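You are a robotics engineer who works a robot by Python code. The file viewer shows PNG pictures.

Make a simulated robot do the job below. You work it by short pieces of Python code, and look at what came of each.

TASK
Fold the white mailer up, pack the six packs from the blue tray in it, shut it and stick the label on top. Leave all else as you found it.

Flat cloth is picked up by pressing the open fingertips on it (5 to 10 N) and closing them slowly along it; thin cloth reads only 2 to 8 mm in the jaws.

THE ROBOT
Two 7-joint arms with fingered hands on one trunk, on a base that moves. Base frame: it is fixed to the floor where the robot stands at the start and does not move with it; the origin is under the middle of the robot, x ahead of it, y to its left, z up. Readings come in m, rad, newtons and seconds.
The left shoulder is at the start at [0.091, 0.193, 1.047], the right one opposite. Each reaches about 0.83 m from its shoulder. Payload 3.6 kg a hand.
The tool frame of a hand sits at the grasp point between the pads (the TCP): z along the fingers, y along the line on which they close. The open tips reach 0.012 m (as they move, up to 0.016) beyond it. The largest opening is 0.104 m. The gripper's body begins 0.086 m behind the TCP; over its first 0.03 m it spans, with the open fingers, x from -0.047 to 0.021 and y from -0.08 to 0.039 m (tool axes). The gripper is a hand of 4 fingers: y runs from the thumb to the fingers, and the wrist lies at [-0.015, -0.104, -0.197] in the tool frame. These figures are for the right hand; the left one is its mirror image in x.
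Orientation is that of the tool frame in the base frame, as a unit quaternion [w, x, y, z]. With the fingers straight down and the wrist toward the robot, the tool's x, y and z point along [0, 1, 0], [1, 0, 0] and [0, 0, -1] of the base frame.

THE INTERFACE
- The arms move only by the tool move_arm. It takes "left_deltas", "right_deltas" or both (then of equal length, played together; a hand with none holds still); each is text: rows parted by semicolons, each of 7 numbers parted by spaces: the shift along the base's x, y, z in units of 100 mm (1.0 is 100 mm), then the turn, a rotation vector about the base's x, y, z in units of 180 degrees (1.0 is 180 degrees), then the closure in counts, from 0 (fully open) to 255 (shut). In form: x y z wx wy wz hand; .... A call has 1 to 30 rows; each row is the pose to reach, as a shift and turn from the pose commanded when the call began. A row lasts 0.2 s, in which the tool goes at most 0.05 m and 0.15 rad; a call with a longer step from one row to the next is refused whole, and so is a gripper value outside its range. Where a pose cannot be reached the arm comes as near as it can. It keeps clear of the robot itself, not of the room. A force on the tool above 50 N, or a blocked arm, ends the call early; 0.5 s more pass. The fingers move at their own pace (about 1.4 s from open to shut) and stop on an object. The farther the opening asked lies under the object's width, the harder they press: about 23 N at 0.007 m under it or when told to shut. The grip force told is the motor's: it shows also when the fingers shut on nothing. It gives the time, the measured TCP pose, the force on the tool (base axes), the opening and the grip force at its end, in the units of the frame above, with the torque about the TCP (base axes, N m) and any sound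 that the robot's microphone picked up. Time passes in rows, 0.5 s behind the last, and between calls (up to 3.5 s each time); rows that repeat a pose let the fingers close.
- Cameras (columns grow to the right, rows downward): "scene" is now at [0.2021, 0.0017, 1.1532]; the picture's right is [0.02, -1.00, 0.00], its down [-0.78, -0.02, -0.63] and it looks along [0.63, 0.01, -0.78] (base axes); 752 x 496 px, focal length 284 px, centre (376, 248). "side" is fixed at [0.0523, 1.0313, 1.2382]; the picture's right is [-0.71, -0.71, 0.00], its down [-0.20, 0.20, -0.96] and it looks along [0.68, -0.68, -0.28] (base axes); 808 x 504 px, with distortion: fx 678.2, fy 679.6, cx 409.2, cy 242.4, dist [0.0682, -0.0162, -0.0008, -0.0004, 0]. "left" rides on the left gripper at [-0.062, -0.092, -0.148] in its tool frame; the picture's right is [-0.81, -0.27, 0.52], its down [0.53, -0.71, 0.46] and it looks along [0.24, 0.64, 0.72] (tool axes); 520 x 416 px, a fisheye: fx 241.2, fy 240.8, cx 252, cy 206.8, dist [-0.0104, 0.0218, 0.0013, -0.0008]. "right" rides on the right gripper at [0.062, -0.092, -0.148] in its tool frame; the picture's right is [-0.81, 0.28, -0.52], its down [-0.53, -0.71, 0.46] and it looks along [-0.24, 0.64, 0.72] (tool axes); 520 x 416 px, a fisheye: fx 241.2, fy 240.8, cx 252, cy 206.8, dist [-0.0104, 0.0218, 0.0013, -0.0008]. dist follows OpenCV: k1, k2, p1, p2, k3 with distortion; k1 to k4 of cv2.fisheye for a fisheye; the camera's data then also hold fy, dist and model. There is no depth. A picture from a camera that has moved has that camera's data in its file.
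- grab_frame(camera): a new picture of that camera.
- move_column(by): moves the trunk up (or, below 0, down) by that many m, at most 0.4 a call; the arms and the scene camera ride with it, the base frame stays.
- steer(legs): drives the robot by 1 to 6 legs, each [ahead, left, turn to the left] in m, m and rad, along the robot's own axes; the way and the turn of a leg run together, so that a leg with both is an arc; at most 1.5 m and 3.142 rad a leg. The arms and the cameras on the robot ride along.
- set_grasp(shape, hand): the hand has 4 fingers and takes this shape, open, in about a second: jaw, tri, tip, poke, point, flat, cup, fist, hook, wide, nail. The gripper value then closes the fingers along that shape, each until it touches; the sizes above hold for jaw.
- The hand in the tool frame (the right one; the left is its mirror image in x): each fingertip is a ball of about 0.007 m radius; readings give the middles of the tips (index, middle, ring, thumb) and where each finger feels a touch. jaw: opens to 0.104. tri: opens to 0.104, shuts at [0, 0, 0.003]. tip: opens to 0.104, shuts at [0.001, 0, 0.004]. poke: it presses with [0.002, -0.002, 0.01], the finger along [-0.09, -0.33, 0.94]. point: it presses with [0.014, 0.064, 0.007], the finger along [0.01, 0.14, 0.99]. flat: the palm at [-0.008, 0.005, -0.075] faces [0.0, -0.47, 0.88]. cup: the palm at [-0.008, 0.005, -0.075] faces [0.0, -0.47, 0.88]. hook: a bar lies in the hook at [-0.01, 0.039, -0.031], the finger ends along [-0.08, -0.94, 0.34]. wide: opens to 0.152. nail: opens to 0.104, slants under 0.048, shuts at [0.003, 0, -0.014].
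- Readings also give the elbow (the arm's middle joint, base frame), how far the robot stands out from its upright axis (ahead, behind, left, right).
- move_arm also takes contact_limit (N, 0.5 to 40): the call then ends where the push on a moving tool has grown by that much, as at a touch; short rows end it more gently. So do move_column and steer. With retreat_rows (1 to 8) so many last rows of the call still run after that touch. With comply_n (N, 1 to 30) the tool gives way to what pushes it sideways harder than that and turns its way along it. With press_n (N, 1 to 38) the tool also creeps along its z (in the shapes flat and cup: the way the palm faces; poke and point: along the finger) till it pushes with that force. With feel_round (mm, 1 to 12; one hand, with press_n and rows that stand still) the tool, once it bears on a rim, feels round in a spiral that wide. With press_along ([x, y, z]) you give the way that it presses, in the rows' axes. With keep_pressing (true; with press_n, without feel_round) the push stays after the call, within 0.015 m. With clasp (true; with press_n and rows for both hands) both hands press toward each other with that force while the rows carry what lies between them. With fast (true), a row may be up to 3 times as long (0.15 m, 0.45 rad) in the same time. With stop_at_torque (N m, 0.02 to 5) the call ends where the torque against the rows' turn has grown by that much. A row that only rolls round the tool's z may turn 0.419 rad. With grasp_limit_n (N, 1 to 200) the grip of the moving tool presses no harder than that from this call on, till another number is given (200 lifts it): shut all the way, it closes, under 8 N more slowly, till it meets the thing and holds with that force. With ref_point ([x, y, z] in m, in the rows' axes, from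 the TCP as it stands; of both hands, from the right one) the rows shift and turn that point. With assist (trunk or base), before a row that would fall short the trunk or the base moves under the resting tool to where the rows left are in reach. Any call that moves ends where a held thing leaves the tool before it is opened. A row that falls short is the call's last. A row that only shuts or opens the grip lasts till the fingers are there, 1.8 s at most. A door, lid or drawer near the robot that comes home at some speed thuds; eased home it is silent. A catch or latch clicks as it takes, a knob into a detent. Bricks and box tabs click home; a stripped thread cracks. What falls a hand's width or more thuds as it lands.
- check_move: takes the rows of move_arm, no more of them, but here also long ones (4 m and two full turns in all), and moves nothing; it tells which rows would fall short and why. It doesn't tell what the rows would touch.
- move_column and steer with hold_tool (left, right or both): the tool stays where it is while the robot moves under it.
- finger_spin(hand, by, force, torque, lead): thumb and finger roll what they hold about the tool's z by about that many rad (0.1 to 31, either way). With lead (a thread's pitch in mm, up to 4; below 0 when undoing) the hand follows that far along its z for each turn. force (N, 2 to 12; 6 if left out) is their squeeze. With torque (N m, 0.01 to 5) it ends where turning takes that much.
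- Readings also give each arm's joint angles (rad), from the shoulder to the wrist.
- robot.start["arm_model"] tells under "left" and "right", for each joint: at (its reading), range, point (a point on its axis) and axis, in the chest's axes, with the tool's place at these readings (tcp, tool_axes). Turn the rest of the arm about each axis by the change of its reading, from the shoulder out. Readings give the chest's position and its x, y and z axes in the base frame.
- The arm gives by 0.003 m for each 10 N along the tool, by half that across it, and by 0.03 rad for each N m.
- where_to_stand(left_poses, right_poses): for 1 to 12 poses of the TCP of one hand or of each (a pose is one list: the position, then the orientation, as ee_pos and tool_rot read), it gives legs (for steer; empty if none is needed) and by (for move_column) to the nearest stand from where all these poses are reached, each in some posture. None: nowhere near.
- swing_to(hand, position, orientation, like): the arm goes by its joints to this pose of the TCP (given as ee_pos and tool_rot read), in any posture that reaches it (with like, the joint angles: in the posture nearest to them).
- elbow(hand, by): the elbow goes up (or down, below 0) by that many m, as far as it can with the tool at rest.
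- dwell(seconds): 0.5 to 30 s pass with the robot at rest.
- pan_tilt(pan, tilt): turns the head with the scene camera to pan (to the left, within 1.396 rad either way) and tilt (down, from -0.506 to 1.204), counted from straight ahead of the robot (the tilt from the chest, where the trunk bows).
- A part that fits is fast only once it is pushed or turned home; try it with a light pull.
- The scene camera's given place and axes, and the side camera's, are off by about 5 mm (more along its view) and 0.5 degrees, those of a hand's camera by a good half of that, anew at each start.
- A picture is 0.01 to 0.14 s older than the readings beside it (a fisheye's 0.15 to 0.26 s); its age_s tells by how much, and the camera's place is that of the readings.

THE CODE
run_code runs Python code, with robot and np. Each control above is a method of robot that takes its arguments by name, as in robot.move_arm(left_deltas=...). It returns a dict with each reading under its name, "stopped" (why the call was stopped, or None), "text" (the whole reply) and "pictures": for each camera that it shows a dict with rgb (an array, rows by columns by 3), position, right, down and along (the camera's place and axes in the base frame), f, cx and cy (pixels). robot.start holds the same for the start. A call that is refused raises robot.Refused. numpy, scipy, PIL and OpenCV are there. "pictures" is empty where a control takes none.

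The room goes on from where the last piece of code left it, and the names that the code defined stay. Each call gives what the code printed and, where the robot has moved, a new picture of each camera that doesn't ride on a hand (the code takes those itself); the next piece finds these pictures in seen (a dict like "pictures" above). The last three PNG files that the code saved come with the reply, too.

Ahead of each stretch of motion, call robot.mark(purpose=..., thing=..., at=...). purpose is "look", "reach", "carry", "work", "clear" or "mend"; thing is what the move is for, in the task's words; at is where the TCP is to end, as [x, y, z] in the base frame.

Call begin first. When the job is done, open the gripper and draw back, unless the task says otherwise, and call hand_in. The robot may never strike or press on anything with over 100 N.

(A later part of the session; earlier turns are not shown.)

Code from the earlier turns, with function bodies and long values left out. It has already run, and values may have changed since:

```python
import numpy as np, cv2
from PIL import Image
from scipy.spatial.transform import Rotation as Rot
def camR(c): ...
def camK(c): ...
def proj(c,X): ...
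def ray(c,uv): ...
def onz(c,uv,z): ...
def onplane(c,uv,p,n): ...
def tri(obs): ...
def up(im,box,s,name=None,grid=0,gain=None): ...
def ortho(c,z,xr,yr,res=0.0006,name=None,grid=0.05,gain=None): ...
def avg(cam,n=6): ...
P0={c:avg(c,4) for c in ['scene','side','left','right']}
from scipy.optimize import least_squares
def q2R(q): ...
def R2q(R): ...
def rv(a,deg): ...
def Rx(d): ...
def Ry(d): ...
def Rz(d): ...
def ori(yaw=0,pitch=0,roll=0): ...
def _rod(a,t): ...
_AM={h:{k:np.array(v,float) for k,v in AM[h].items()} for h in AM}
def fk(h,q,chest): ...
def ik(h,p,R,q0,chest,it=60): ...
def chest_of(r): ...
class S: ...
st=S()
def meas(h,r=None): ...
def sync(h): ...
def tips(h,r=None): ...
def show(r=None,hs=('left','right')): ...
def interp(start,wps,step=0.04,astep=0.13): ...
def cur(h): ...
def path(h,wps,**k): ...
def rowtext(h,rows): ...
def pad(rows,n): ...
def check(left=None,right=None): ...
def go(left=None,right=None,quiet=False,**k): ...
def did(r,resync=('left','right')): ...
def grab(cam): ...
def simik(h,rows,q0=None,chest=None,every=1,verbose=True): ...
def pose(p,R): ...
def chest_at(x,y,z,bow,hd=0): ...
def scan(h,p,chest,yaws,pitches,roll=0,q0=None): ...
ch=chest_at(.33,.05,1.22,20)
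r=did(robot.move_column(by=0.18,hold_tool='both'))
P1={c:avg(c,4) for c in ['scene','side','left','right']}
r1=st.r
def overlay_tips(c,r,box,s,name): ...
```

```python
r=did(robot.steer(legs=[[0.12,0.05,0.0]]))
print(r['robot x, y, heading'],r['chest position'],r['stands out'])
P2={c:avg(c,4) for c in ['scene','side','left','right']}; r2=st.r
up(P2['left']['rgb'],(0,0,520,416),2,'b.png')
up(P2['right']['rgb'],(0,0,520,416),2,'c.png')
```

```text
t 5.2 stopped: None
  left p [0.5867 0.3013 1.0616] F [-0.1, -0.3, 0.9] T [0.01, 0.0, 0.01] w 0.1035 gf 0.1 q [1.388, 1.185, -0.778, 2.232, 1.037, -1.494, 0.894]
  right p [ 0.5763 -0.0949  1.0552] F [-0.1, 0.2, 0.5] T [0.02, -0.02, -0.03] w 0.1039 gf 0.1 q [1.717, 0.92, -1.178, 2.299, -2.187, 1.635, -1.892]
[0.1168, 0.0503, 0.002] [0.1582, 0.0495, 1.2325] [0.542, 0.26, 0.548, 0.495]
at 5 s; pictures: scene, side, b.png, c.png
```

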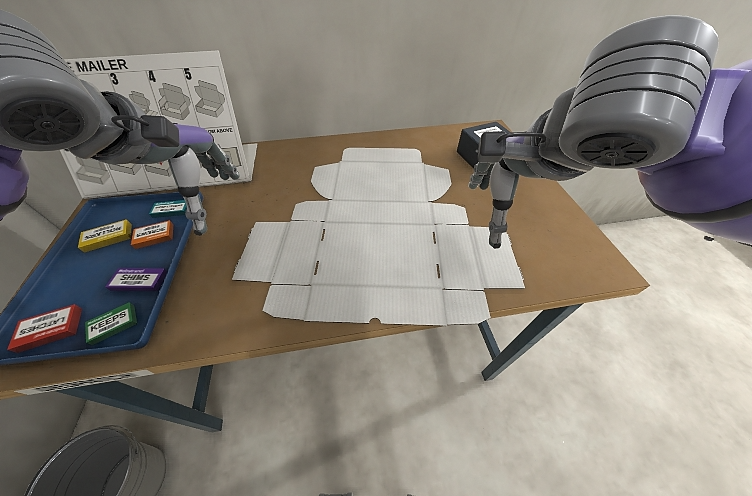

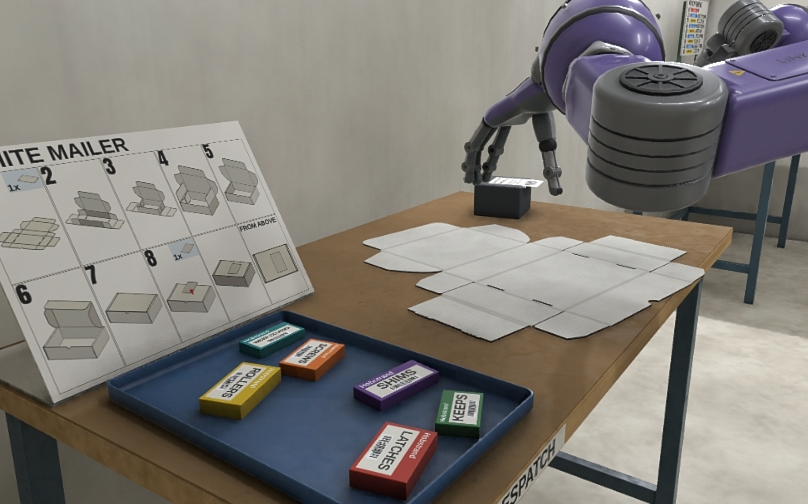

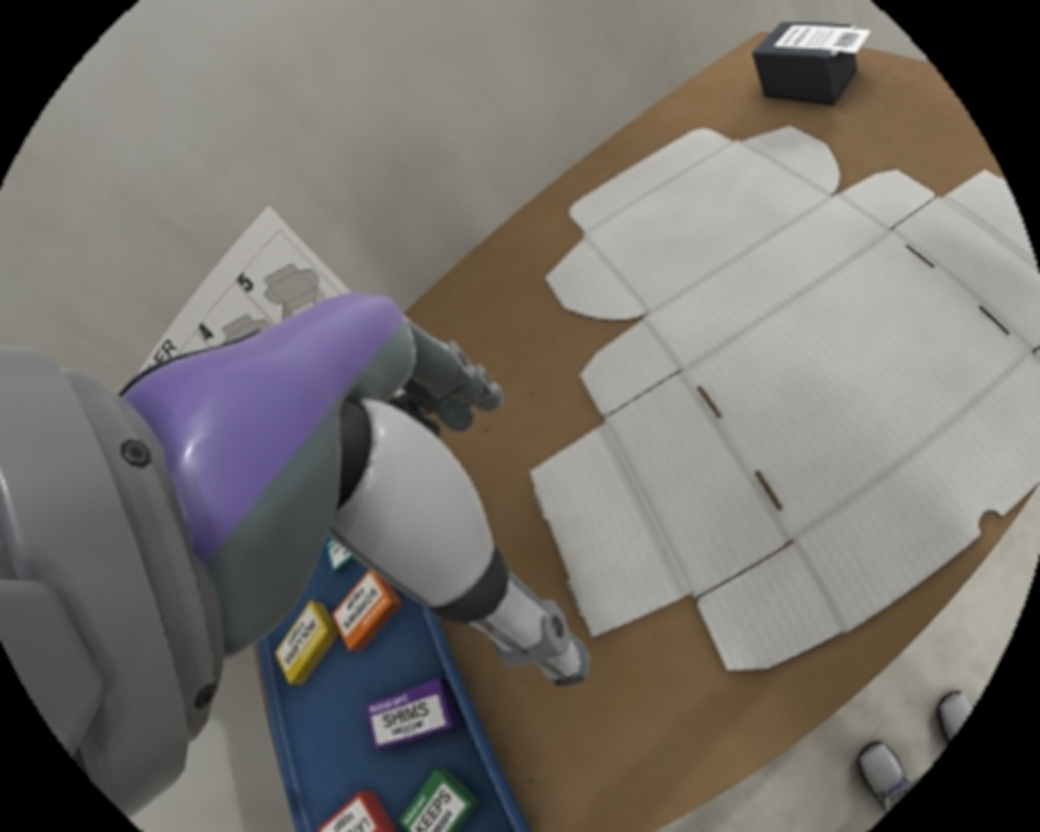

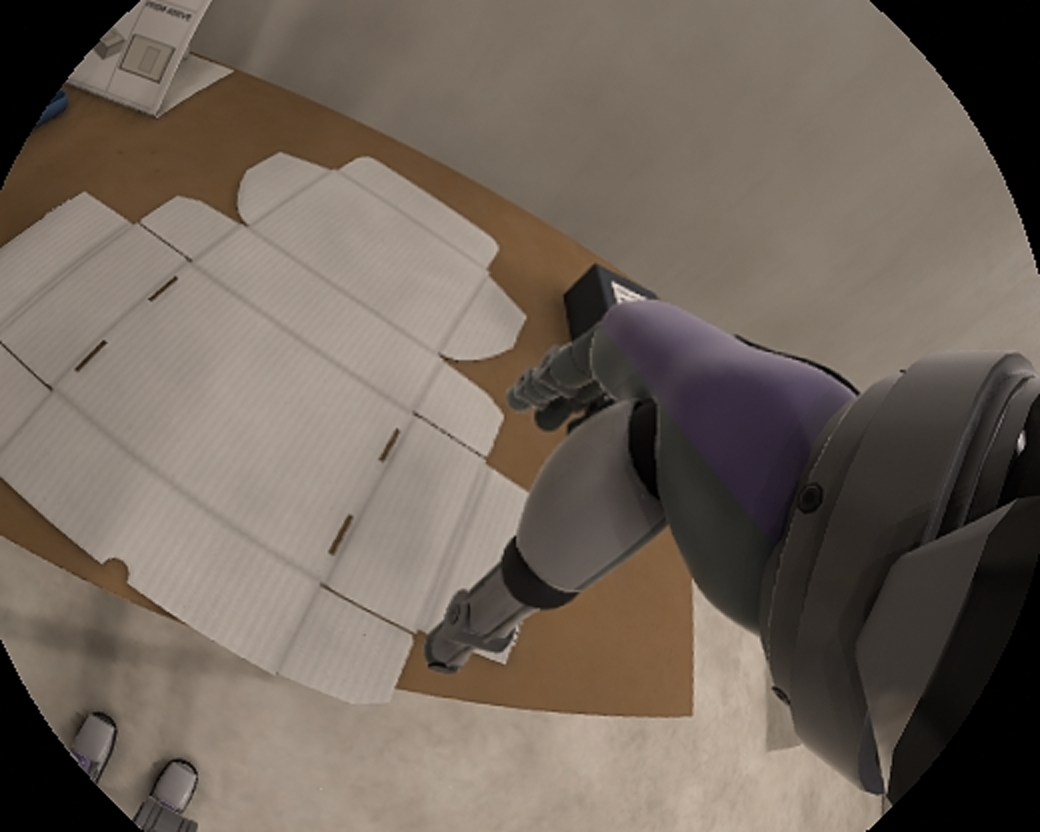

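```python
from scipy.ndimage import map_coordinates, gaussian_filter
def corr(c,d):
    c2=dict(c); R=camR(c); R2=R@Rot.from_rotvec(d[3:6]).as_matrix()
    c2['position']=c['position']+R@d[:3]; c2['right'],c2['down'],c2['along']=R2.T; return c2
D0=dict(cx=0.651,cy=0.058,yaw=-0.008,z=0.854,w=0.086,l=0.1305,fe=0.163,earv=0.209,tipv=0.292,wi=0.0825,lc=0.163,tc=0.333,te=0.406,lv=0.121,dv=0.190,tv=0.116,ev=0.1275,s1=0.208,s2=0.215,su=0.0455,sv=0.1255,bef=0.159)
names=list(D0)
def segs(D):
    S_=[] # (p0,p1,type,outward normal)
    for s in (1,-1):
        S_+=[((-D['fe'],s*.025),(-D['fe'],s*.115),'e',(-1,0)),
             ((-.135,s*D['earv']),(-.10,s*D['earv']),'e',(0,s)),((.10,s*D['earv']),(.135,s*D['earv']),'e',(0,s)),
             ((-.02,s*D['tipv']),(.02,s*D['tipv']),'e',(0,s)),
             ((D['wi'],s*.235),(D['wi'],s*.28),'e',(1,0)),((-D['wi'],s*.235),(-D['wi'],s*.28),'e',(-1,0)),
             ((.25,s*D['dv']),(.29,s*D['dv']),'e',(0,s)),((.345,s*D['tv']),(.38,s*D['tv']),'e',(0,s)),
             ((D['te'],s*.01),(D['te'],s*.09),'e',(1,0)),
             ((D['w'],s*.01),(D['w'],s*.11),'c',(1,0)),((-D['w'],s*.01),(-D['w'],s*.11),'c',(1,0)),
             ((D['lc'],s*.01),(D['lc'],s*.11),'c',(1,0)),((D['tc'],s*.01),(D['tc'],s*.10),'c',(1,0)),
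             ((.19,s*D['lv']),(.31,s*D['lv']),'c',(0,1)),((-.15,s*D['ev']),(-.10,s*D['ev']),'c',(0,1)),((.10,s*D['ev']),(.15,s*D['ev']),'c',(0,1)),
             ((-.018,s*D['l']),(.018,s*D['l']),'c',(0,1)),
             ((D['su']-.008,s*D['sv']),(D['su']+.008,s*D['sv']),'s',(0,1)),((-D['su']-.008,s*D['sv']),(-D['su']+.008,s*D['sv']),'s',(0,1))]
    return S_
def b2w(D,uv):
    uv=np.atleast_2d(uv); c,s=np.cos(D['yaw']),np.sin(D['yaw'])
    return np.c_[D['cx']+c*uv[:,0]-s*uv[:,1],D['cy']+s*uv[:,0]+c*uv[:,1],np.full(len(uv),D['z'])]
NS=5
def modelpts(D):
    P=[];N=[];T=[]
    for a,b,t,n in segs(D):
        for s in np.linspace(0,1,NS): P.append(np.array(a)*(1-s)+np.array(b)*s); N.append(n); T.append(t)
    return np.array(P),np.array(N,float),T
views=[('scene',P0['scene']),('scene',P1['scene']),('scene',P2['scene']),('side',P1['side']),('left',P0['left']),('left',P2['left']),('right',P0['right']),('right',P2['right'])]
CN=['scene','side','left','right']
def detect(D,cal,rng):
    P,N,T=modelpts(D); obs=[]
    for vi,(cn,c0) in enumerate(views):
        c=corr(c0,cal[cn]); im=c0['rgb'].astype(float); g=im[...,2]
        u=proj(c,b2w(D,P)); ut=proj(c,b2w(D,P+N[:,::-1]*.003))-u; un=proj(c,b2w(D,P+N*.003))-u
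        for i in range(len(P)):
            t=ut[i]/np.linalg.norm(ut[i]); n=np.array([-t[1],t[0]]); n*=np.sign(n@un[i])
            if not(8<u[i,0]<g.shape[1]-8 and 8<u[i,1]<g.shape[0]-8): continue
            ss=np.arange(-rng-3,rng+3.01,.1)
            pr=np.mean([map_coordinates(g,[u[i,1]+ss*n[1]+k*t[1],u[i,0]+ss*n[0]+k*t[0]],order=1) for k in np.linspace(-2,2,5)],0)
            pr=gaussian_filter(pr,4)
            if T[i]=='e':
                d=-np.gradient(pr); j=30+np.argmax(d[30:-30]); 
                if pr[max(j-25,0)]-pr[min(j+25,len(pr)-1)]<55: continue
            else:
                d=(np.roll(pr,22)+np.roll(pr,-22))/2-pr; j=30+np.argmax(d[30:-30])
                if d[j]<(5 if T[i]=='c' else 25) or (T[i]=='c' and (pr.min()<90 or d[j]>45)): continue
            if j in(30,len(pr)-31): continue
            obs.append((vi,i,u[i]+ss[j]*n,n))
    return obs
tipobs=[('scene',P1['scene'],tips('left',r1)[3],(201.3,228.2)),('scene',P1['scene'],tips('left',r1)[0],(234.5,174.8)),('scene',P1['scene'],tips('right',r1)[3],(494,240.8)),('scene',P1['scene'],tips('right',r1)[0],(472.5,184.8)),
        ('side',P1['side'],tips('left',r1)[3],(664,199)),('side',P1['side'],tips('left',r1)[0],(564,186.8))]
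def unpack(x): return dict(zip(names,x[:len(names)])),{cn:x[len(names)+6*i:len(names)+6*i+6] for i,cn in enumerate(CN)}
sig={'scene':[.005,.005,.008,.009,.009,.009],'side':[.005,.005,.008,.009,.009,.009],'left':[.003,.003,.004,.005,.005,.005],'right':[.003,.003,.004,.005,.005,.005]}
def res(x,obs):
    D,cal=unpack(x); P,N,T=modelpts(D); W=b2w(D,P); U=[proj(corr(c0,cal[cn]),W) for cn,c0 in views]
    r=[(U[vi][i]-u)@n/0.6 for vi,i,u,n in obs]
    for cn,c0,X,u in tipobs: r+=list((proj(corr(c0,cal[cn]),X)[0]-u)/0.8)
    for cn in CN: r+=list(cal[cn]/sig[cn])
    r+=[(D[k]-D0[k])/0.02 for k in names]
    return np.array(r)
x=np.r_[[D0[k] for k in names],np.zeros(24)]
for rng in (5,3,2,1.5):
    D,cal=unpack(x); obs=detect(D,cal,rng)
    s=least_squares(res,x,args=(obs,),loss='soft_l1',x_scale=0.003); x=s.x
    print(len(obs),np.median(np.abs(s.fun[:len(obs)]))*.6)
D,cal=unpack(x); print({k:round(v,4) for k,v in D.items()}); 
for k in cal: print(k,cal[k][:3]*1000,np.degrees(cal[k][3:]))
print(s.fun[len(obs):len(obs)+12]*.8)
cov=np.linalg.inv(s.jac.T@s.jac); print(np.sqrt(np.diag(cov))[:4])
```

```text
1448 0.1441400195407573
1450 0.12557121001997817
1451 0.10588410986854922
1451 0.10592182492609943
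{'cx': np.float64(0.6502), 'cy': np.float64(0.0631), 'yaw': np.float64(-0.0095), 'z': np.float64(0.854), 'w': np.float64(0.0862), 'l': np.float64(0.1331), 'fe': np.float64(0.1641), 'earv': np.float64(0.2119), 'tipv': np.float64(0.2936), 'wi': np.float64(0.0819), 'lc': np.float64(0.1637), 'tc': np.float64(0.3324), 'te': np.float64(0.405), 'lv': np.float64(0.1214), 'dv': np.float64(0.1904), 'tv': np.float64(0.1172), 'ev': np.float64(0.1296), 's1': np.float64(0.208), 's2': np.float64(0.215), 'su': np.float64(0.0421), 'sv': np.float64(0.1265), 'bef': np.float64(0.159)}
scene [-4.9129 -1.3607 -5.149 ] [-0.46   -0.2352 -0.1385]
side [ 1.5546 -0.7267  7.6069] [-0.1005 -0.1486 -0.1758]
left [-1.3054  2.2287  6.2001] [-0.0716  0.1317 -0.1696]
right [ 0.4103 -0.0123 -5.4681] [ 0.1208 -0.0111 -0.2372]
[-0.5149  0.0357  0.5446  0.4725 -0.2263 -0.3681 -0.2506 -0.1163 -0.5963  0.5771 14.4802 -1.1711]
[0.0009 0.0007 0.0009 0.0008]
at 5 s; pictures: none, as the robot has not moved
```

```python
tipobs[-1]=('side',P1['side'],tips('left',r1)[2],(564,186.8))
s=least_squares(res,x,args=(obs,),loss='soft_l1',x_scale=0.003); x=s.x
D,cal=unpack(x); D={k:float(v) for k,v in D.items()}; print({k:round(v,4) for k,v in D.items()}); print(s.fun[len(obs):len(obs)+12]*.8)
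def G(cam,n=1): return corr(avg(cam,n),cal[cam])
cs=corr(P1['side'],cal['side']); p,R=meas('left',r1)
def tool_pt(uv,xt): return (onplane(cs,uv,p+R@[xt,0,0],R[:,0])[0]-p)@R
z2=lambda a,b:(540+a/6-.5,b/6-.5)
for nm,uv,xt in [('ring MCP',z2(295,765),.034),('ring PIP',z2(162,923),.035),('ring DIP',z2(134,1048),.035),('idx PIP',z2(300,940),.001),('idx DIP',z2(255,1048),.001),
  ('thumb MCP',z2(708,915),0),('thumb IP',z2(708,1090),.008),('thumb base',z2(675,715),0.0),('nail bottom',z2(785,1224),0),('nail top',z2(785,1186),0),('palm low',z2(350,797),.035),('palm mid',z2(600,712),.035),('flange top',z2(640,440),.015),('flange low',z2(880,615),.015),('back',z2(440,600),.015)]:
    print(nm,tool_pt(uv,xt))
ortho(corr(P2['scene'],cal['scene']),D['z'],(0.42,1.10),(-0.36,0.42),0.0006,'a.png',gain=(60,240))
up(P1['side']['rgb'],(640,160,700,215),16,'b.png',gain=(0,200))
```

```text
{'cx': 0.651, 'cy': 0.0632, 'yaw': -0.0096, 'z': 0.8533, 'w': 0.0863, 'l': 0.1331, 'fe': 0.1641, 'earv': 0.212, 'tipv': 0.2936, 'wi': 0.0819, 'lc': 0.1638, 'tc': 0.3325, 'te': 0.4051, 'lv': 0.1214, 'dv': 0.1904, 'tv': 0.1173, 'ev': 0.1296, 's1': 0.208, 's2': 0.215, 'su': 0.042, 'sv': 0.1265, 'bef': 0.159}
[-0.8173  0.1266  0.3566  0.4492  0.1477 -0.2564  0.0188 -0.131   0.2435  0.1753 -0.7571 -0.1427]
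ring MCP [ 0.034   0.0269 -0.0792]
ring PIP [ 0.035   0.0544 -0.0447]
ring DIP [ 0.035   0.059  -0.0178]
idx PIP [ 0.001   0.042  -0.0386]
idx DIP [ 0.001   0.0507 -0.0144]
thumb MCP [-0.     -0.0457 -0.0528]
thumb IP [ 0.008  -0.0532 -0.0203]
thumb base [-0.     -0.0347 -0.0906]
nail bottom [-0.     -0.0678  0.0055]
nail top [-0.    -0.067 -0.002]
palm low [ 0.035   0.0136 -0.074 ]
palm mid [ 0.035  -0.0369 -0.094 ]
flange top [ 0.015  -0.0293 -0.1426]
flange low [ 0.015  -0.0788 -0.1127]
back [ 0.015   0.0089 -0.1113]
at 5 s; pictures: a.png, b.png
```

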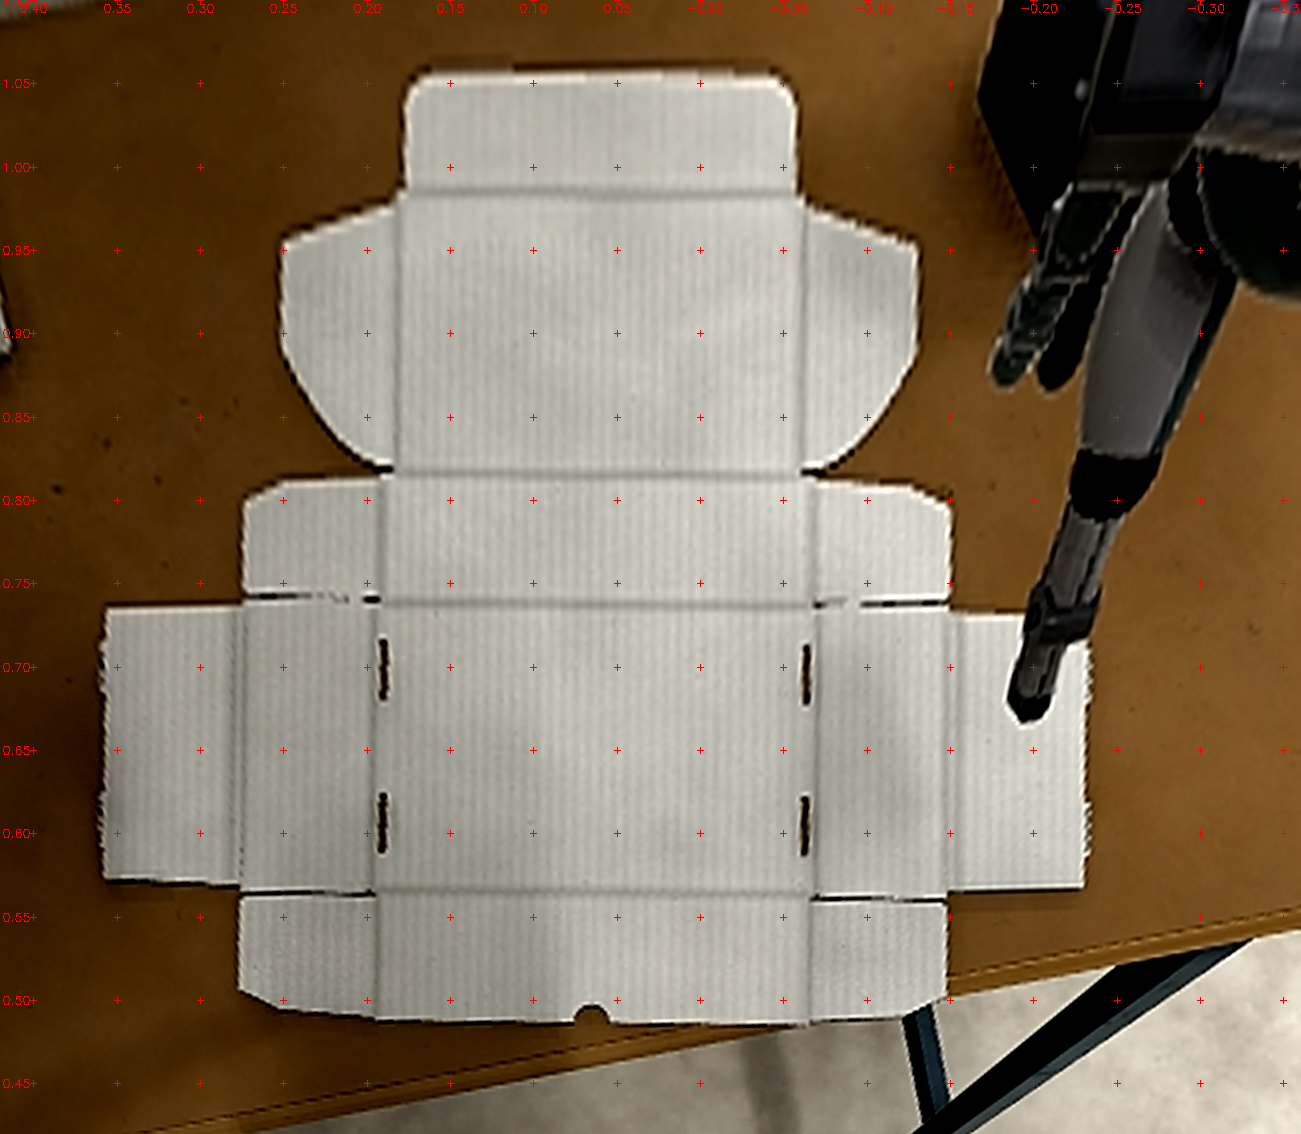

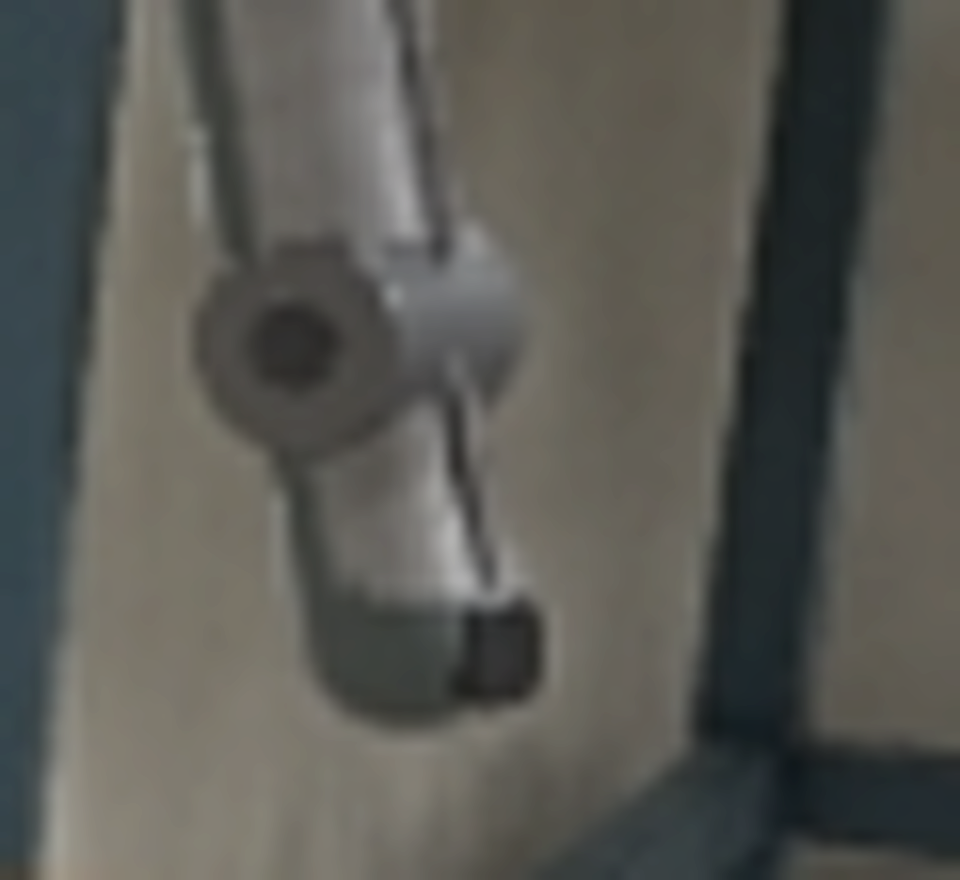

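```python
lib3=r'''
def H(R=np.eye(3),t=(0,0,0)):
    M=np.eye(4); M[:3,:3]=R; M[:3,3]=t; return M
def Tr(x=0,y=0,z=0): return H(t=(x,y,z))
A0=dict(f=0,b=0,efl=0,efr=0,ebl=0,ebr=0,sl=0,sr=0,tl=0,tr=0,lid=0,dl=0,dr=0,tuck=0)
BX=dict(cx=D['cx'],cy=D['cy'],yaw=np.degrees(D['yaw']),z=D['z']-0.0015)
W2,L2,HW=0.0863,0.1331,0.0778
def boxframe(B=None):
    B=B or BX; return H(Rz(B['yaw']),(B['cx'],B['cy'],B['z']))
def bw(u,v,h,B=None): return (boxframe(B)@[u,v,h,1])[:3]
def wb(p,B=None):
    M=boxframe(B); return (np.array(p)-M[:3,3])@M[:3,:3]
def panels(A,B=None):
    F=boxframe(B); out={}
    def add(n,M,poly): 
        P=np.array(poly,float); out[n]=(M,P,(np.c_[P,np.zeros(len(P)),np.ones(len(P))]@M.T)[:,:3])
    add('floor',F,[(-W2,-L2),(W2,-L2),(W2,L2),(-W2,L2)])
    for nm,sx in (('f',-1),('b',1)):
        M=F@Tr(sx*W2)@H(Ry(-sx*A[nm])); add(nm,M,[(0,-.1296),(sx*HW,-.1296),(sx*HW,.1296),(0,.1296)])
        for sd,sy in (('l',1),('r',-1)):
            E=M@Tr(0,sy*.1296)@H(Rx(sy*A['e'+nm+sd]))
            add('e'+nm+sd,E,[(sx*.003,0),(sx*.0755,0),(sx*.073,sy*.057),(sx*.061,sy*.0824),(sx*.003,sy*.0824)])
        if nm=='b':
            Ld=M@Tr(HW)@H(Ry(-A['lid'])); add('lid',Ld,[(0,-.1214),(.1687,-.1214),(.1687,.1214),(0,.1214)])
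            add('tuck',Ld@Tr(.1687)@H(Ry(-A['tuck'])),[(0,-.1175),(.06,-.117),(.0726,-.104),(.0726,.104),(.06,.117),(0,.1175)])
            for sd,sy in (('l',1),('r',-1)):
                add('d'+sd,Ld@Tr(0,sy*.1214)@H(Rx(sy*A['d'+sd])),[(.003,0),(.007,sy*.015),(.022,sy*.035),(.045,sy*.054),(.075,sy*.069),(.138,sy*.069),(.162,0)])
    for sd,sy in (('l',1),('r',-1)):
        M=F@Tr(0,sy*L2)@H(Rx(sy*A['s'+sd])); add('s'+sd,M,[(-.085,0),(.085,0),(.085,sy*HW),(-.085,sy*HW)])
        T=M@Tr(0,sy*HW)@H(Rx(sy*A['t'+sd]/2)); add('t'+sd,T,[(-.084,0),(.084,0),(.084,sy*.0068),(-.084,sy*.0068)])
        I=T@Tr(0,sy*.0068)@H(Rx(sy*A['t'+sd]/2)); add('i'+sd,I,[(-.083,0),(.083,0),(.0815,sy*.076),(-.0815,sy*.076)])
    return out
def overlay(c,A,box=None,s=3,name='a.png',B=None,which=None,gain=None,pts=None,margin=25,raw=False):
    Pn=panels(A,B)
    if box is None:
        U=proj(c,np.vstack([v[2] for k,v in Pn.items() if which is None or k in which])); h_,w_=c['rgb'].shape[:2]
        box=(int(max(0,U[:,0].min()-margin)),int(max(0,U[:,1].min()-margin)),int(min(w_,U[:,0].max()+margin)),int(min(h_,U[:,1].max()+margin)))
    o=up(c['rgb'],box,s,None,20,gain)
    if not raw:
      for k,(M,P,Wp) in Pn.items():
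        if which is not None and k not in which: continue
        Q=np.vstack([np.linspace(Wp[i],Wp[(i+1)%len(Wp)],8) for i in range(len(Wp))])
        U=(proj(c,Q)-box[:2]+.5)*s
        cv2.polylines(o,[np.round(U*8).astype(np.int32)],True,(255,0,0) if k[0] not in 'ed' else (0,120,255),1,cv2.LINE_AA,3)
    for p in (pts if pts is not None else []):
        u=(proj(c,p)[0]-box[:2]+.5)*s; cv2.drawMarker(o,(int(u[0]),int(u[1])),(0,255,0),0,10,1)
    if name: Image.fromarray(o).save(name)
    return o
def jaw_tips(g):
    w=1-g/255.
    a=np.array([[0.006,0.0584,0.003],[-0.0105,0.0585,0.0036],[-0.0285,0.059,-0.0005],[-0.0005,-0.0592,0.002]]); b=np.array([[0.006,0.007,0.004],[-0.011,0.007,0.004],[-0.027,0.008,0],[0,-0.008,0.003]])
    return a*w+b*(1-w)
def hand_spheres(h,g):
    "tool-frame spheres (x,y,z,r) and part names, jaw shape"
    w=1-g/255.; T=jaw_tips(g); out=[]; nm=[]
    def cap(a,b,ra,rb,n,name):
        for s in np.linspace(0,1,n): out.append(np.r_[np.array(a)*(1-s)+np.array(b)*s,ra*(1-s)+rb*s]); nm.append(name)
    for i,name in enumerate(['index','middle','ring']):
        t=T[i]; x=t[0]; mcp=(x,.026,-.082); pip=(x,[.042,.05,.054][i]*w+.02*(1-w),-.041); dip=(x,t[1]-[.007,.003,0][i]*w+.002*(1-w),t[2]-.018)
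        cap(t,dip,.007,.0075,4,name); cap(dip,pip,.0075,.008,4,name); cap(pip,mcp,.008,.01,5,name)
    t=T[3]; ip=(0,t[1]+.006*w-.004*(1-w),-.02); mcp=(0,-.046*w-.025*(1-w),-.053)
    cap(t,ip,.007,.008,4,'thumb'); cap(ip,mcp,.008,.011,5,'thumb'); cap(mcp,(0,-.035,-.092),.012,.017,4,'thumb')
    for x in (.006,-.012,-.031): cap((x,.024,-.088),(x,-.045,-.118),.015,.022,6,'palm')
    cap((-.015,-.058,-.135),(-.015,-.104,-.197),.038,.048,4,'wrist'); cap((.062,-.092,-.148),(.066,-.105,-.163),.02,.02,2,'cam')
    out=np.array(out)
    if h=='left': out[:,0]*=-1
    return out,nm
def polydist(M,P,X):
    Y=(X-M[:3,3])@M[:3,:3]; c=P.astype(np.float32).reshape(-1,1,2)*1000
    d2=np.array([max(0,-cv2.pointPolygonTest(c,(float(a)*1000,float(b)*1000),True))/1000 for a,b in Y[:,:2]])
    return np.hypot(d2,Y[:,2])
def clear(h,p,R,g,A,B=None,thr=0.008,arm=None):
    Sx,nm=hand_spheres(h,g); X=p+Sx[:,:3]@R.T; rad=Sx[:,3]; nm=list(nm)
    if arm is not None:
        F=np.linspace(arm[5],arm[3],7); X=np.r_[X,F]; rad=np.r_[rad,[.05,.05,.06,.07,.07,.06,.06]]; nm+=['fore']*7
    hits={}
    for k,(M,P,Wp) in panels(A,B).items():
        d=polydist(M,P,X)-rad-.0015
        for i in np.where(d<thr)[0]: hits[(nm[i],k)]=min(hits.get((nm[i],k),1),d[i])
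    d=X[:,2]-rad-(BX['z']-.0015)
    for i in np.where(d<thr)[0]: hits[(nm[i],'table')]=min(hits.get((nm[i],'table'),1),d[i])
    return ' '.join('%s/%s:%.0f'%(a,b,v*1000) for (a,b),v in hits.items())
def at_tip(h,i,P,R,g=0):
    t=jaw_tips(g)[i].copy()
    if h=='left': t[0]*=-1
    return np.array(P)-R@t
'''
open('lib3.py','w').write(lib3); exec(lib3)
A=dict(A0)
RL=ori(-75,0); pL=bw(-0.005,0.06,0.016)
RR=ori(12,30); pR=at_tip('right',3,bw(-0.1641-0.0105,-0.028,0.02),RR)
Lrows=path('left',[(pL+[0,0.02,0.07],ori(-55,0),150),(pL,RL,200)],step=.03)
Rrows=path('right',[(pR+[0.01,-0.02,0.06],ori(10,24),0),(pR,RR,0)],step=.025)
print(len(Lrows),len(Rrows),pL,pR)
_=simik('left',Lrows,every=5); _=simik('right',Rrows,every=5)
check(Lrows,Rrows)
for th in (90,110,125): print(th,clear('left',pL-[0,0,.004],RL,200,{**A,'f':th}))
```

```text
11 10 [0.6465 0.1233 0.8678] [0.5252 0.0479 0.9031]
0 [ 1.38  1.15 -0.81  2.21  1.04 -1.43  0.8 ] 0.0000 0.0 elb [0.31 0.52 1.16] wr [0.49 0.31 1.24]
5 [ 1.36  0.88 -0.98  1.93  1.13 -1.15  0.19] 0.0000 0.0 elb [0.36 0.47 1.11] wr [0.56 0.26 1.17]
10 [ 1.33  0.61 -1.09  1.47  1.45 -1.06 -0.68] 0.0000 0.0 elb [0.4  0.4  1.07] wr [0.63 0.23 1.07]
0 [ 1.7   0.9  -1.25  2.36 -2.3   1.61 -1.82] 0.0000 0.0 elb [ 0.39 -0.37  1.18] wr [ 0.46 -0.1   1.23]
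5 [ 2.18  0.48 -2.23  2.48 -2.85  1.53 -1.  ] 0.0001 0.0 elb [ 0.46 -0.27  1.27] wr [ 0.38 -0.03  1.12]
7 [ 2.28  0.07 -2.49  2.41 -2.85  1.62 -0.57] 0.0033 1.8 elb [ 0.48 -0.15  1.3 ] wr [ 0.36 -0.    1.08]
8 [ 2.2   0.01 -2.49  2.36 -2.85  1.68 -0.57] 0.0068 3.7 elb [ 0.49 -0.13  1.27] wr [0.35 0.01 1.06]
9 [ 2.12 -0.04 -2.49  2.3  -2.85  1.74 -0.57] 0.0104 5.6 elb [ 0.49 -0.11  1.25] wr [0.34 0.02 1.04]
check: right hand would fall short: row 9, 10, 11 (row 9: joint 3, 5 at its end (1 is at the shoulder); short by 0.022 m and 0.035 rad; another posture of the arm reaches the last pose; with assist the robot looks for a place from which the rows are in reach)
left fingertips at the last pose, as now bent (base frame): [[0.656, 0.065, 0.864], [0.673, 0.069, 0.863], [0.69, 0.072, 0.867], [0.632, 0.18, 0.864]]
right fingertips at the last pose, as now bent (base frame): [[0.575, 0.066, 0.93], [0.58, 0.049, 0.93], [0.582, 0.032, 0.933], [0.477, 0.038, 0.873]]
90 index/floor:-0 middle/floor:-0 ring/floor:4 thumb/floor:1 index/table:3 middle/table:3 ring/table:7 thumb/table:4
110 index/floor:-0 middle/floor:-0 ring/floor:4 thumb/floor:1 index/table:3 middle/table:3 ring/table:7 thumb/table:4
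125 index/floor:-0 middle/floor:-0 ring/floor:4 thumb/floor:1 index/table:3 middle/table:3 ring/table:7 thumb/table:4
at 5 s; pictures: scene, side
```

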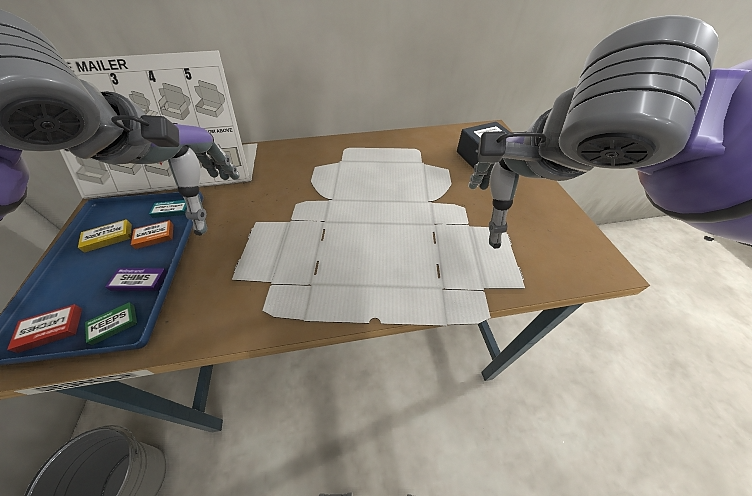

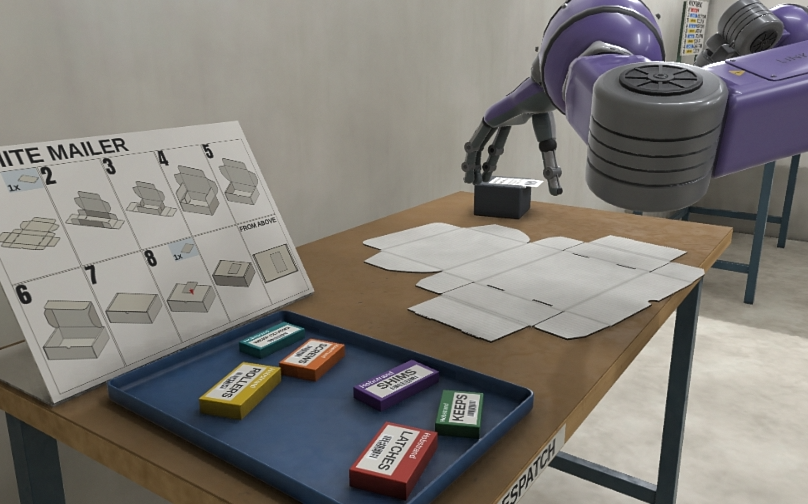

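```python
def trypath(h,rows,q0=None,chest=None):
    o=simik(h,rows,q0,chest,verbose=False); Q=np.array([a[0] for a in o]); rg=_AM[h]['range']
    mar=np.minimum(Q-rg[:,0],rg[:,1]-Q).min(0)
    return 'err %.3f %.1f'%(max(a[1] for a in o),max(a[2] for a in o))+' margin '+str(np.round(mar,2))+' elb '+str(np.round(o[-1][3][3],2)),o
for yw,pt,i,rl in [(0,5,3,0),(0,15,3,0),(20,15,3,0),(-20,15,3,0),(-40,15,3,0),(0,15,3,-15),(0,15,3,15),(-180,-30,0,0),(-160,-30,0,0),(-140,-30,0,0),(-120,-30,0,0),(-90,-15,0,-15)]:
    R=ori(yw,pt,rl); p0=at_tip('right',i,bw(-0.175,-0.028,0.008),R); p1=at_tip('right',i,bw(-0.135,-0.028,0.065),R); p2=at_tip('right',i,bw(-0.06,-0.028,0.06),R)
    rows=path('right',[(p0+[0,-.02,.06],R,0),(p0,R,0),(p1,R,0),(p2,R,0)])
    print(yw,pt,rl,len(rows),trypath('right',rows)[0])
```

```text
0 5 0 11 err 0.000 0.0 margin [1.11 0.84 0.71 0.16 0.07 0.33 1.21] elb [ 0.47 -0.25  1.19]
0 15 0 11 err 0.000 0.1 margin [0.88 0.68 0.33 0.09 0.03 0.28 1.23] elb [ 0.48 -0.23  1.24]
20 15 0 11 err 0.007 5.0 margin [0.61 0.39 0.02 0.08 0.01 0.43 1.16] elb [ 0.46 -0.27  1.22]
-20 15 0 10 err 0.000 0.0 margin [0.86 0.57 0.37 0.11 0.23 0.07 1.33] elb [ 0.49 -0.19  1.25]
-40 15 0 12 err 0.000 0.0 margin [0.78 0.4  0.3  0.13 0.39 0.06 1.32] elb [ 0.49 -0.14  1.27]
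0 15 -15 11 err 0.000 0.0 margin [0.85 0.49 0.35 0.14 0.2  0.09 1.23] elb [ 0.49 -0.17  1.25]
0 15 15 11 err 0.008 5.2 margin [0.59 0.5  0.03 0.06 0.02 0.43 1.22] elb [ 0.46 -0.27  1.23]
-180 -30 0 31 err 0.000 0.0 margin [0.82 0.64 0.71 0.2  0.64 0.13 1.27] elb [ 0.49 -0.19  1.22]
-160 -30 0 28 err 0.000 0.0 margin [0.86 0.61 0.71 0.21 0.65 0.14 1.28] elb [ 0.49 -0.18  1.22]
-140 -30 0 25 err 0.000 0.0 margin [0.9  0.61 0.72 0.21 0.66 0.15 1.28] elb [ 0.49 -0.18  1.22]
-120 -30 0 23 err 0.000 0.0 margin [0.93 0.62 0.72 0.21 0.67 0.16 1.28] elb [ 0.49 -0.18  1.22]
-90 -15 -15 19 err 0.000 0.0 margin [0.88 0.35 0.6  0.21 0.67 0.11 1.28] elb [ 0.49 -0.1   1.23]
at 5 s; pictures: none, as the robot has not moved
```

```python
RR=ori(-12,14); pR=at_tip('right',3,bw(-0.1641-0.0095,-0.035,0.016),RR)
Rrows=path('right',[(pR+[0.012,-0.025,0.06],ori(-9,11),0),(pR,RR,0)],step=.025)
n=max(len(Lrows),len(Rrows)); print(trypath('right',Rrows)[0])
t=check(Lrows,Rrows)
if 'fall short' not in t:
    robot.mark(purpose='reach',thing='white mailer',at=[float(v) for v in pL])
    go(Lrows,Rrows)
    print(wb(tips('left')),wb(tips('right')))
    overlay(G('right',2),A,(0,0,520,416),2.5,'a.png',pts=tips('right'))
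    overlay(G('left',2),A,(0,0,520,416),2.5,'b.png',pts=tips('left'))
```

```text
err 0.000 0.0 margin [1.19 0.73 0.5  0.13 0.1  0.19 1.22] elb [ 0.47 -0.22  1.15]
check: every row is in reach
left fingertips at the last pose, as now bent (base frame): [[0.656, 0.065, 0.864], [0.673, 0.069, 0.863], [0.69, 0.072, 0.867], [0.632, 0.18, 0.864]]
right fingertips at the last pose, as now bent (base frame): [[0.59, 0.014, 0.896], [0.588, -0.003, 0.895], [0.584, -0.02, 0.899], [0.478, 0.031, 0.869]]
t 7.9 stopped: None
  left p [0.6473 0.1206 0.866 ] F [0.3, 1.7, 1.2] T [0.02, 0.05, 0.01] w 0.0258 gf 15.9 q [1.302, 0.593, -1.047, 1.461, 1.421, -1.082, -0.684]
  right p [0.5335 0.0194 0.8829] F [-0.6, 0.3, -0.2] T [0.04, 0.01, 0.03] w 0.1039 gf 0.1 q [1.66, 0.384, -1.944, 2.203, -2.854, 1.855, -1.047]
  extra {'left_touch': [None, None, None, [-0.0041, -0.0254, 0.0119]], "left joints allow a turn about the tool's z of": [1.396, -2.269], "right joints allow a turn about the tool's z of": [5.236, -0.524]}
[[-0.0052  0.0367  0.0105]
 [ 0.0114  0.0409  0.0102]
 [ 0.0269  0.046   0.0136]
 [-0.0111  0.0784  0.0108]] [[-0.0595 -0.0503  0.0421]
 [-0.0626 -0.0663  0.0418]
 [-0.0665 -0.0842  0.046 ]
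 [-0.1727 -0.0347  0.0148]]
at 8 s; pictures: scene, side, a.png, b.png
```

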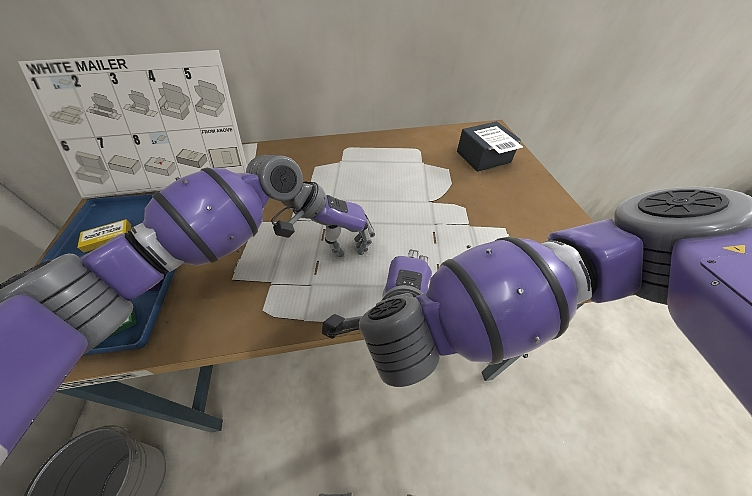

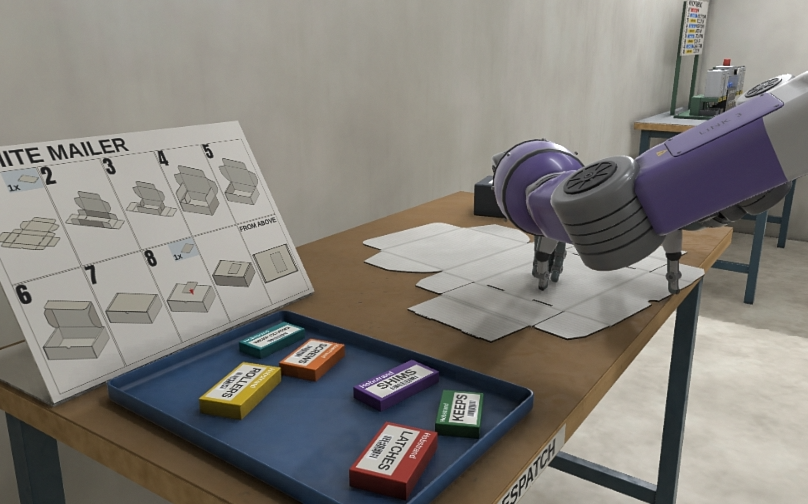

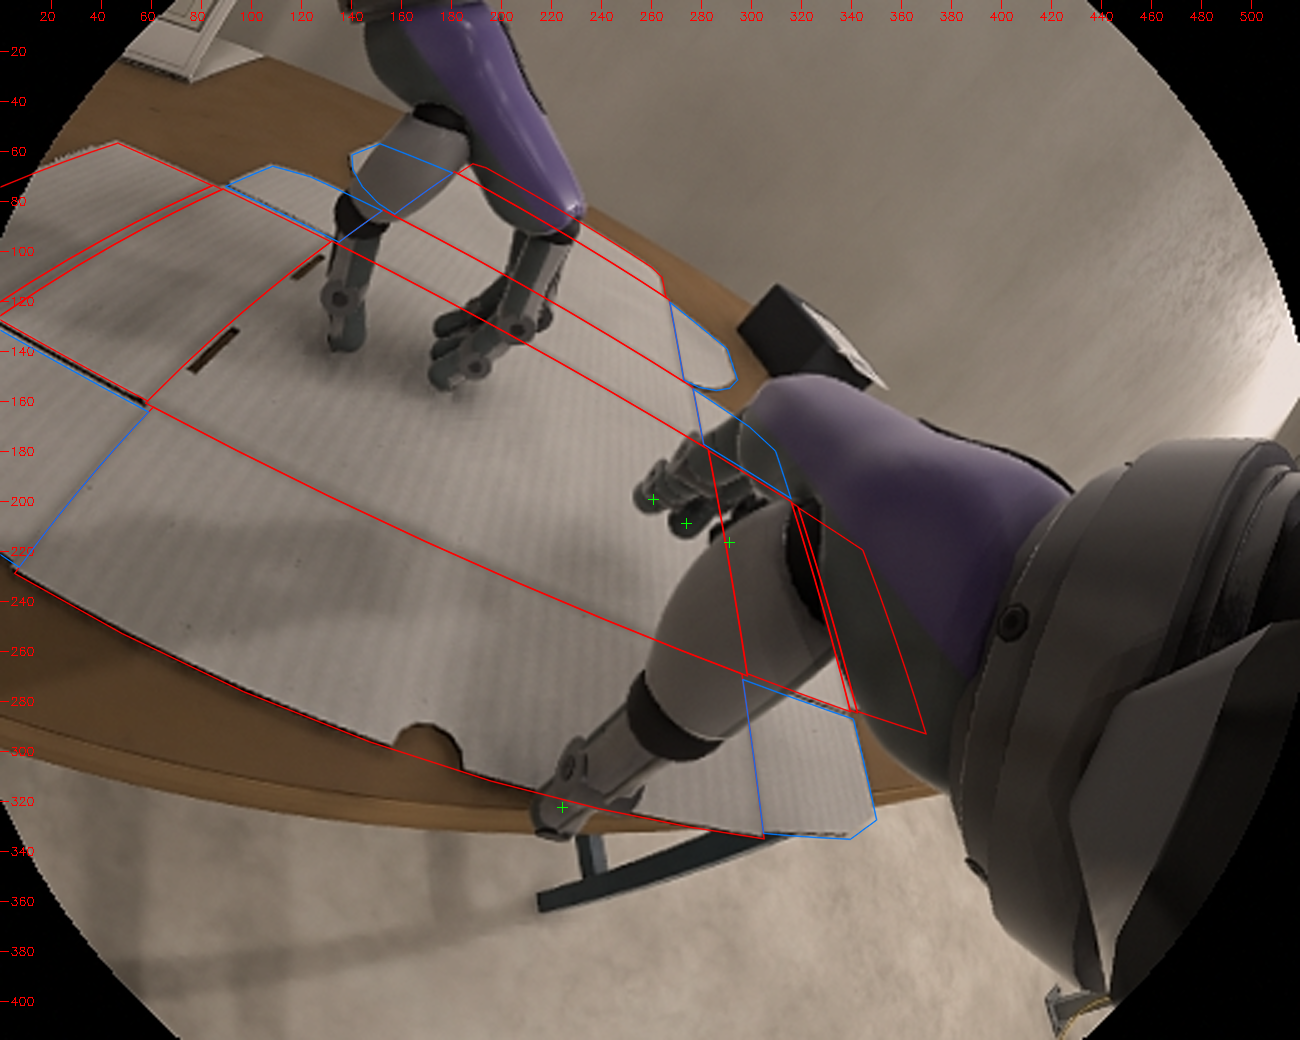

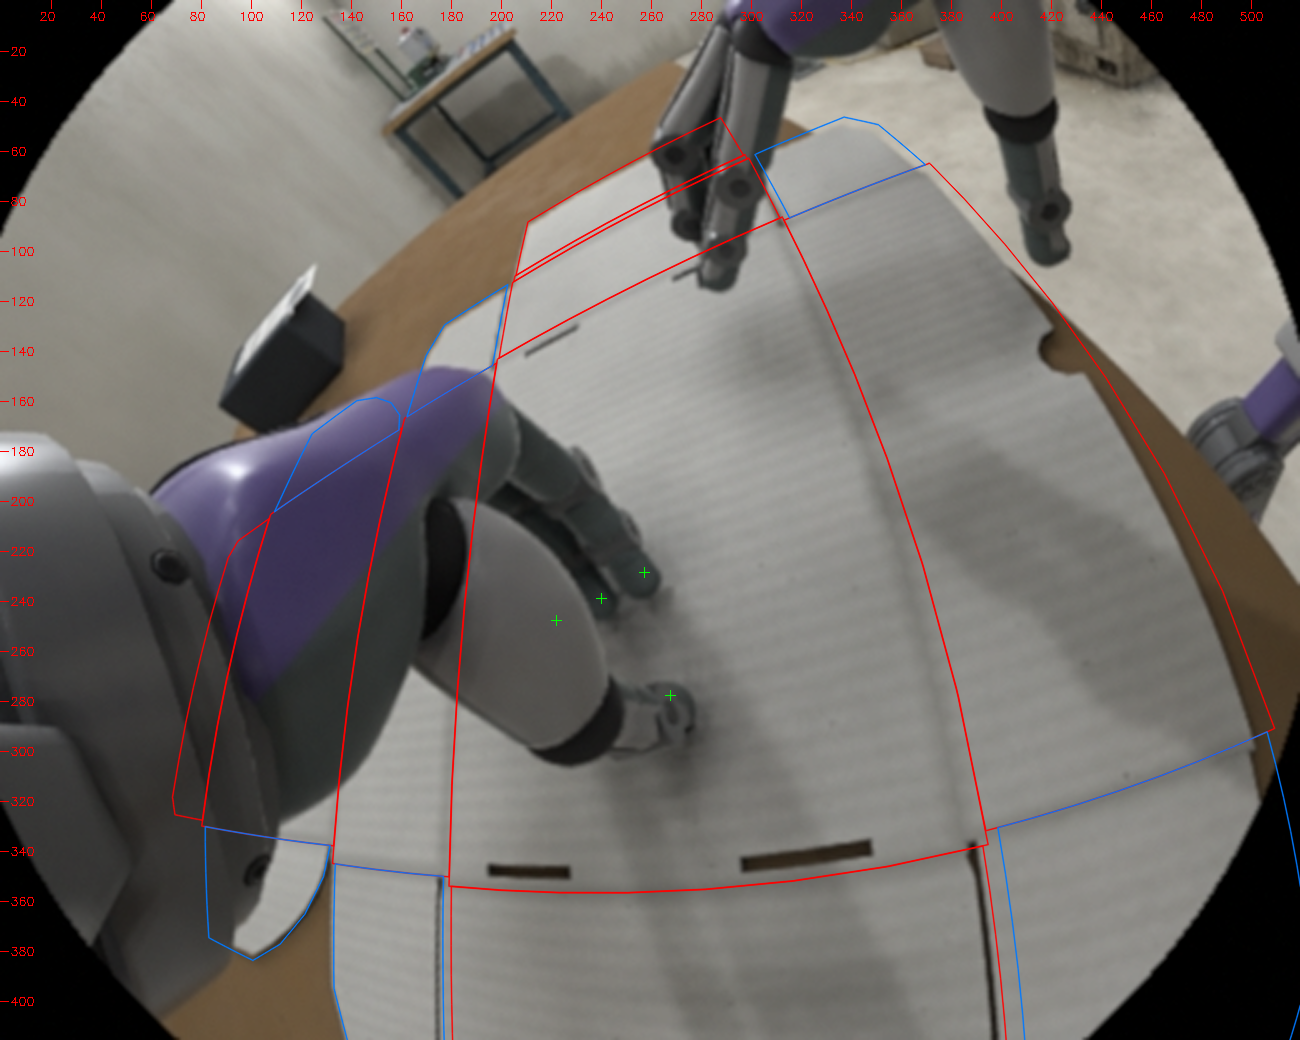

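```python
P3={c:avg(c,3) for c in ['scene','left','right']}; r3=st.r
views+= [('left',P3['left']),('right',P3['right']),('scene',P3['scene'])]
tipobs+=[('right',P3['right'],tips('right',r3)[0],(259.6,197.5)),('left',P3['left'],tips('left',r3)[0],(256.5,230.5)),('left',P3['left'],tips('right',r3)[3],(418,97)),('right',P3['right'],tips('left',r3)[3],(138,132.5))]
for rng in (7,5,3,2):
    D,cal=unpack(x); obs=detect(D,cal,rng)
    s=least_squares(res,x,args=(obs,),loss='soft_l1',x_scale=0.003); x=s.x
    print(len(obs),np.median(np.abs(s.fun[:len(obs)]))*.6)
D,cal=unpack(x); D={k:float(v) for k,v in D.items()}; print({k:round(v,4) for k,v in D.items()}); print(s.fun[len(obs):len(obs)+20]*.8)
for k in cal: print(k,cal[k][:3]*1000,np.degrees(cal[k][3:]))
vi=np.array([o[0] for o in obs]); print([(views[i][0],int((vi==i).sum()),round(np.median(np.abs(s.fun[:len(obs)][vi==i]))*.6,2)) for i in range(len(views))])
overlay(corr(P3['left'],cal['left']),A,(0,0,520,416),2,'b.png',pts=tips('left'))
print(st.r['left_fingertips'],st.r['left_tool_rot'],R2q(RL))
```

```text
1736 0.1366140593377843
1647 0.13330744232013841
1757 0.1318925927126254
1630 0.12699294470699535
{'cx': 0.6539, 'cy': 0.0616, 'yaw': -0.0097, 'z': 0.8512, 'w': 0.0867, 'l': 0.1334, 'fe': 0.1647, 'earv': 0.2126, 'tipv': 0.2947, 'wi': 0.0823, 'lc': 0.1648, 'tc': 0.3348, 'te': 0.4079, 'lv': 0.1219, 'dv': 0.1912, 'tv': 0.1179, 'ev': 0.1299, 's1': 0.208, 's2': 0.215, 'su': 0.0494, 'sv': 0.1269, 'bef': 0.159}
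[-2.9657  0.2763 -1.2514  0.4449 -0.4198 -0.063  -0.6145 -0.0994  0.8282 -0.1903  0.0946 -0.4097 -0.2793  1.1929 -0.4045  1.6486 -0.5055 -0.1449  1.7682
  3.1121]
scene [-3.6536 -1.0961 -2.1908] [-0.3471 -0.2089 -0.1327]
side [ 0.6674 -0.2948  4.8784] [-0.1313 -0.2596 -0.1441]
left [ 0.9413 -1.7706  5.3452] [-0.255  -0.2471 -0.0044]
right [ 1.1399  0.6021 -2.1229] [ 0.2344  0.1007 -0.1899]
[('scene', 180, np.float64(0.1)), ('scene', 181, np.float64(0.11)), ('scene', 176, np.float64(0.09)), ('side', 174, np.float64(0.09)), ('left', 172, np.float64(0.38)), ('left', 151, np.float64(0.3)), ('right', 174, np.float64(0.17)), ('right', 149, np.float64(0.2)), ('left', 57, np.float64(0.52)), ('right', 88, np.float64(0.21)), ('scene', 128, np.float64(0.1))]
[[-0.0065, 0.0196, 0.0038], [0.0106, 0.02, 0.004], [0.0269, 0.0193, 0.0005], [-0.0009, -0.0222, 0.0033]] [0.002, 0.991, 0.132, -0.003] [np.float64(0.0), np.float64(0.9914448613738104), np.float64(0.13052619222005157), np.float64(0.0)]
at 8 s; pictures: b.png
```

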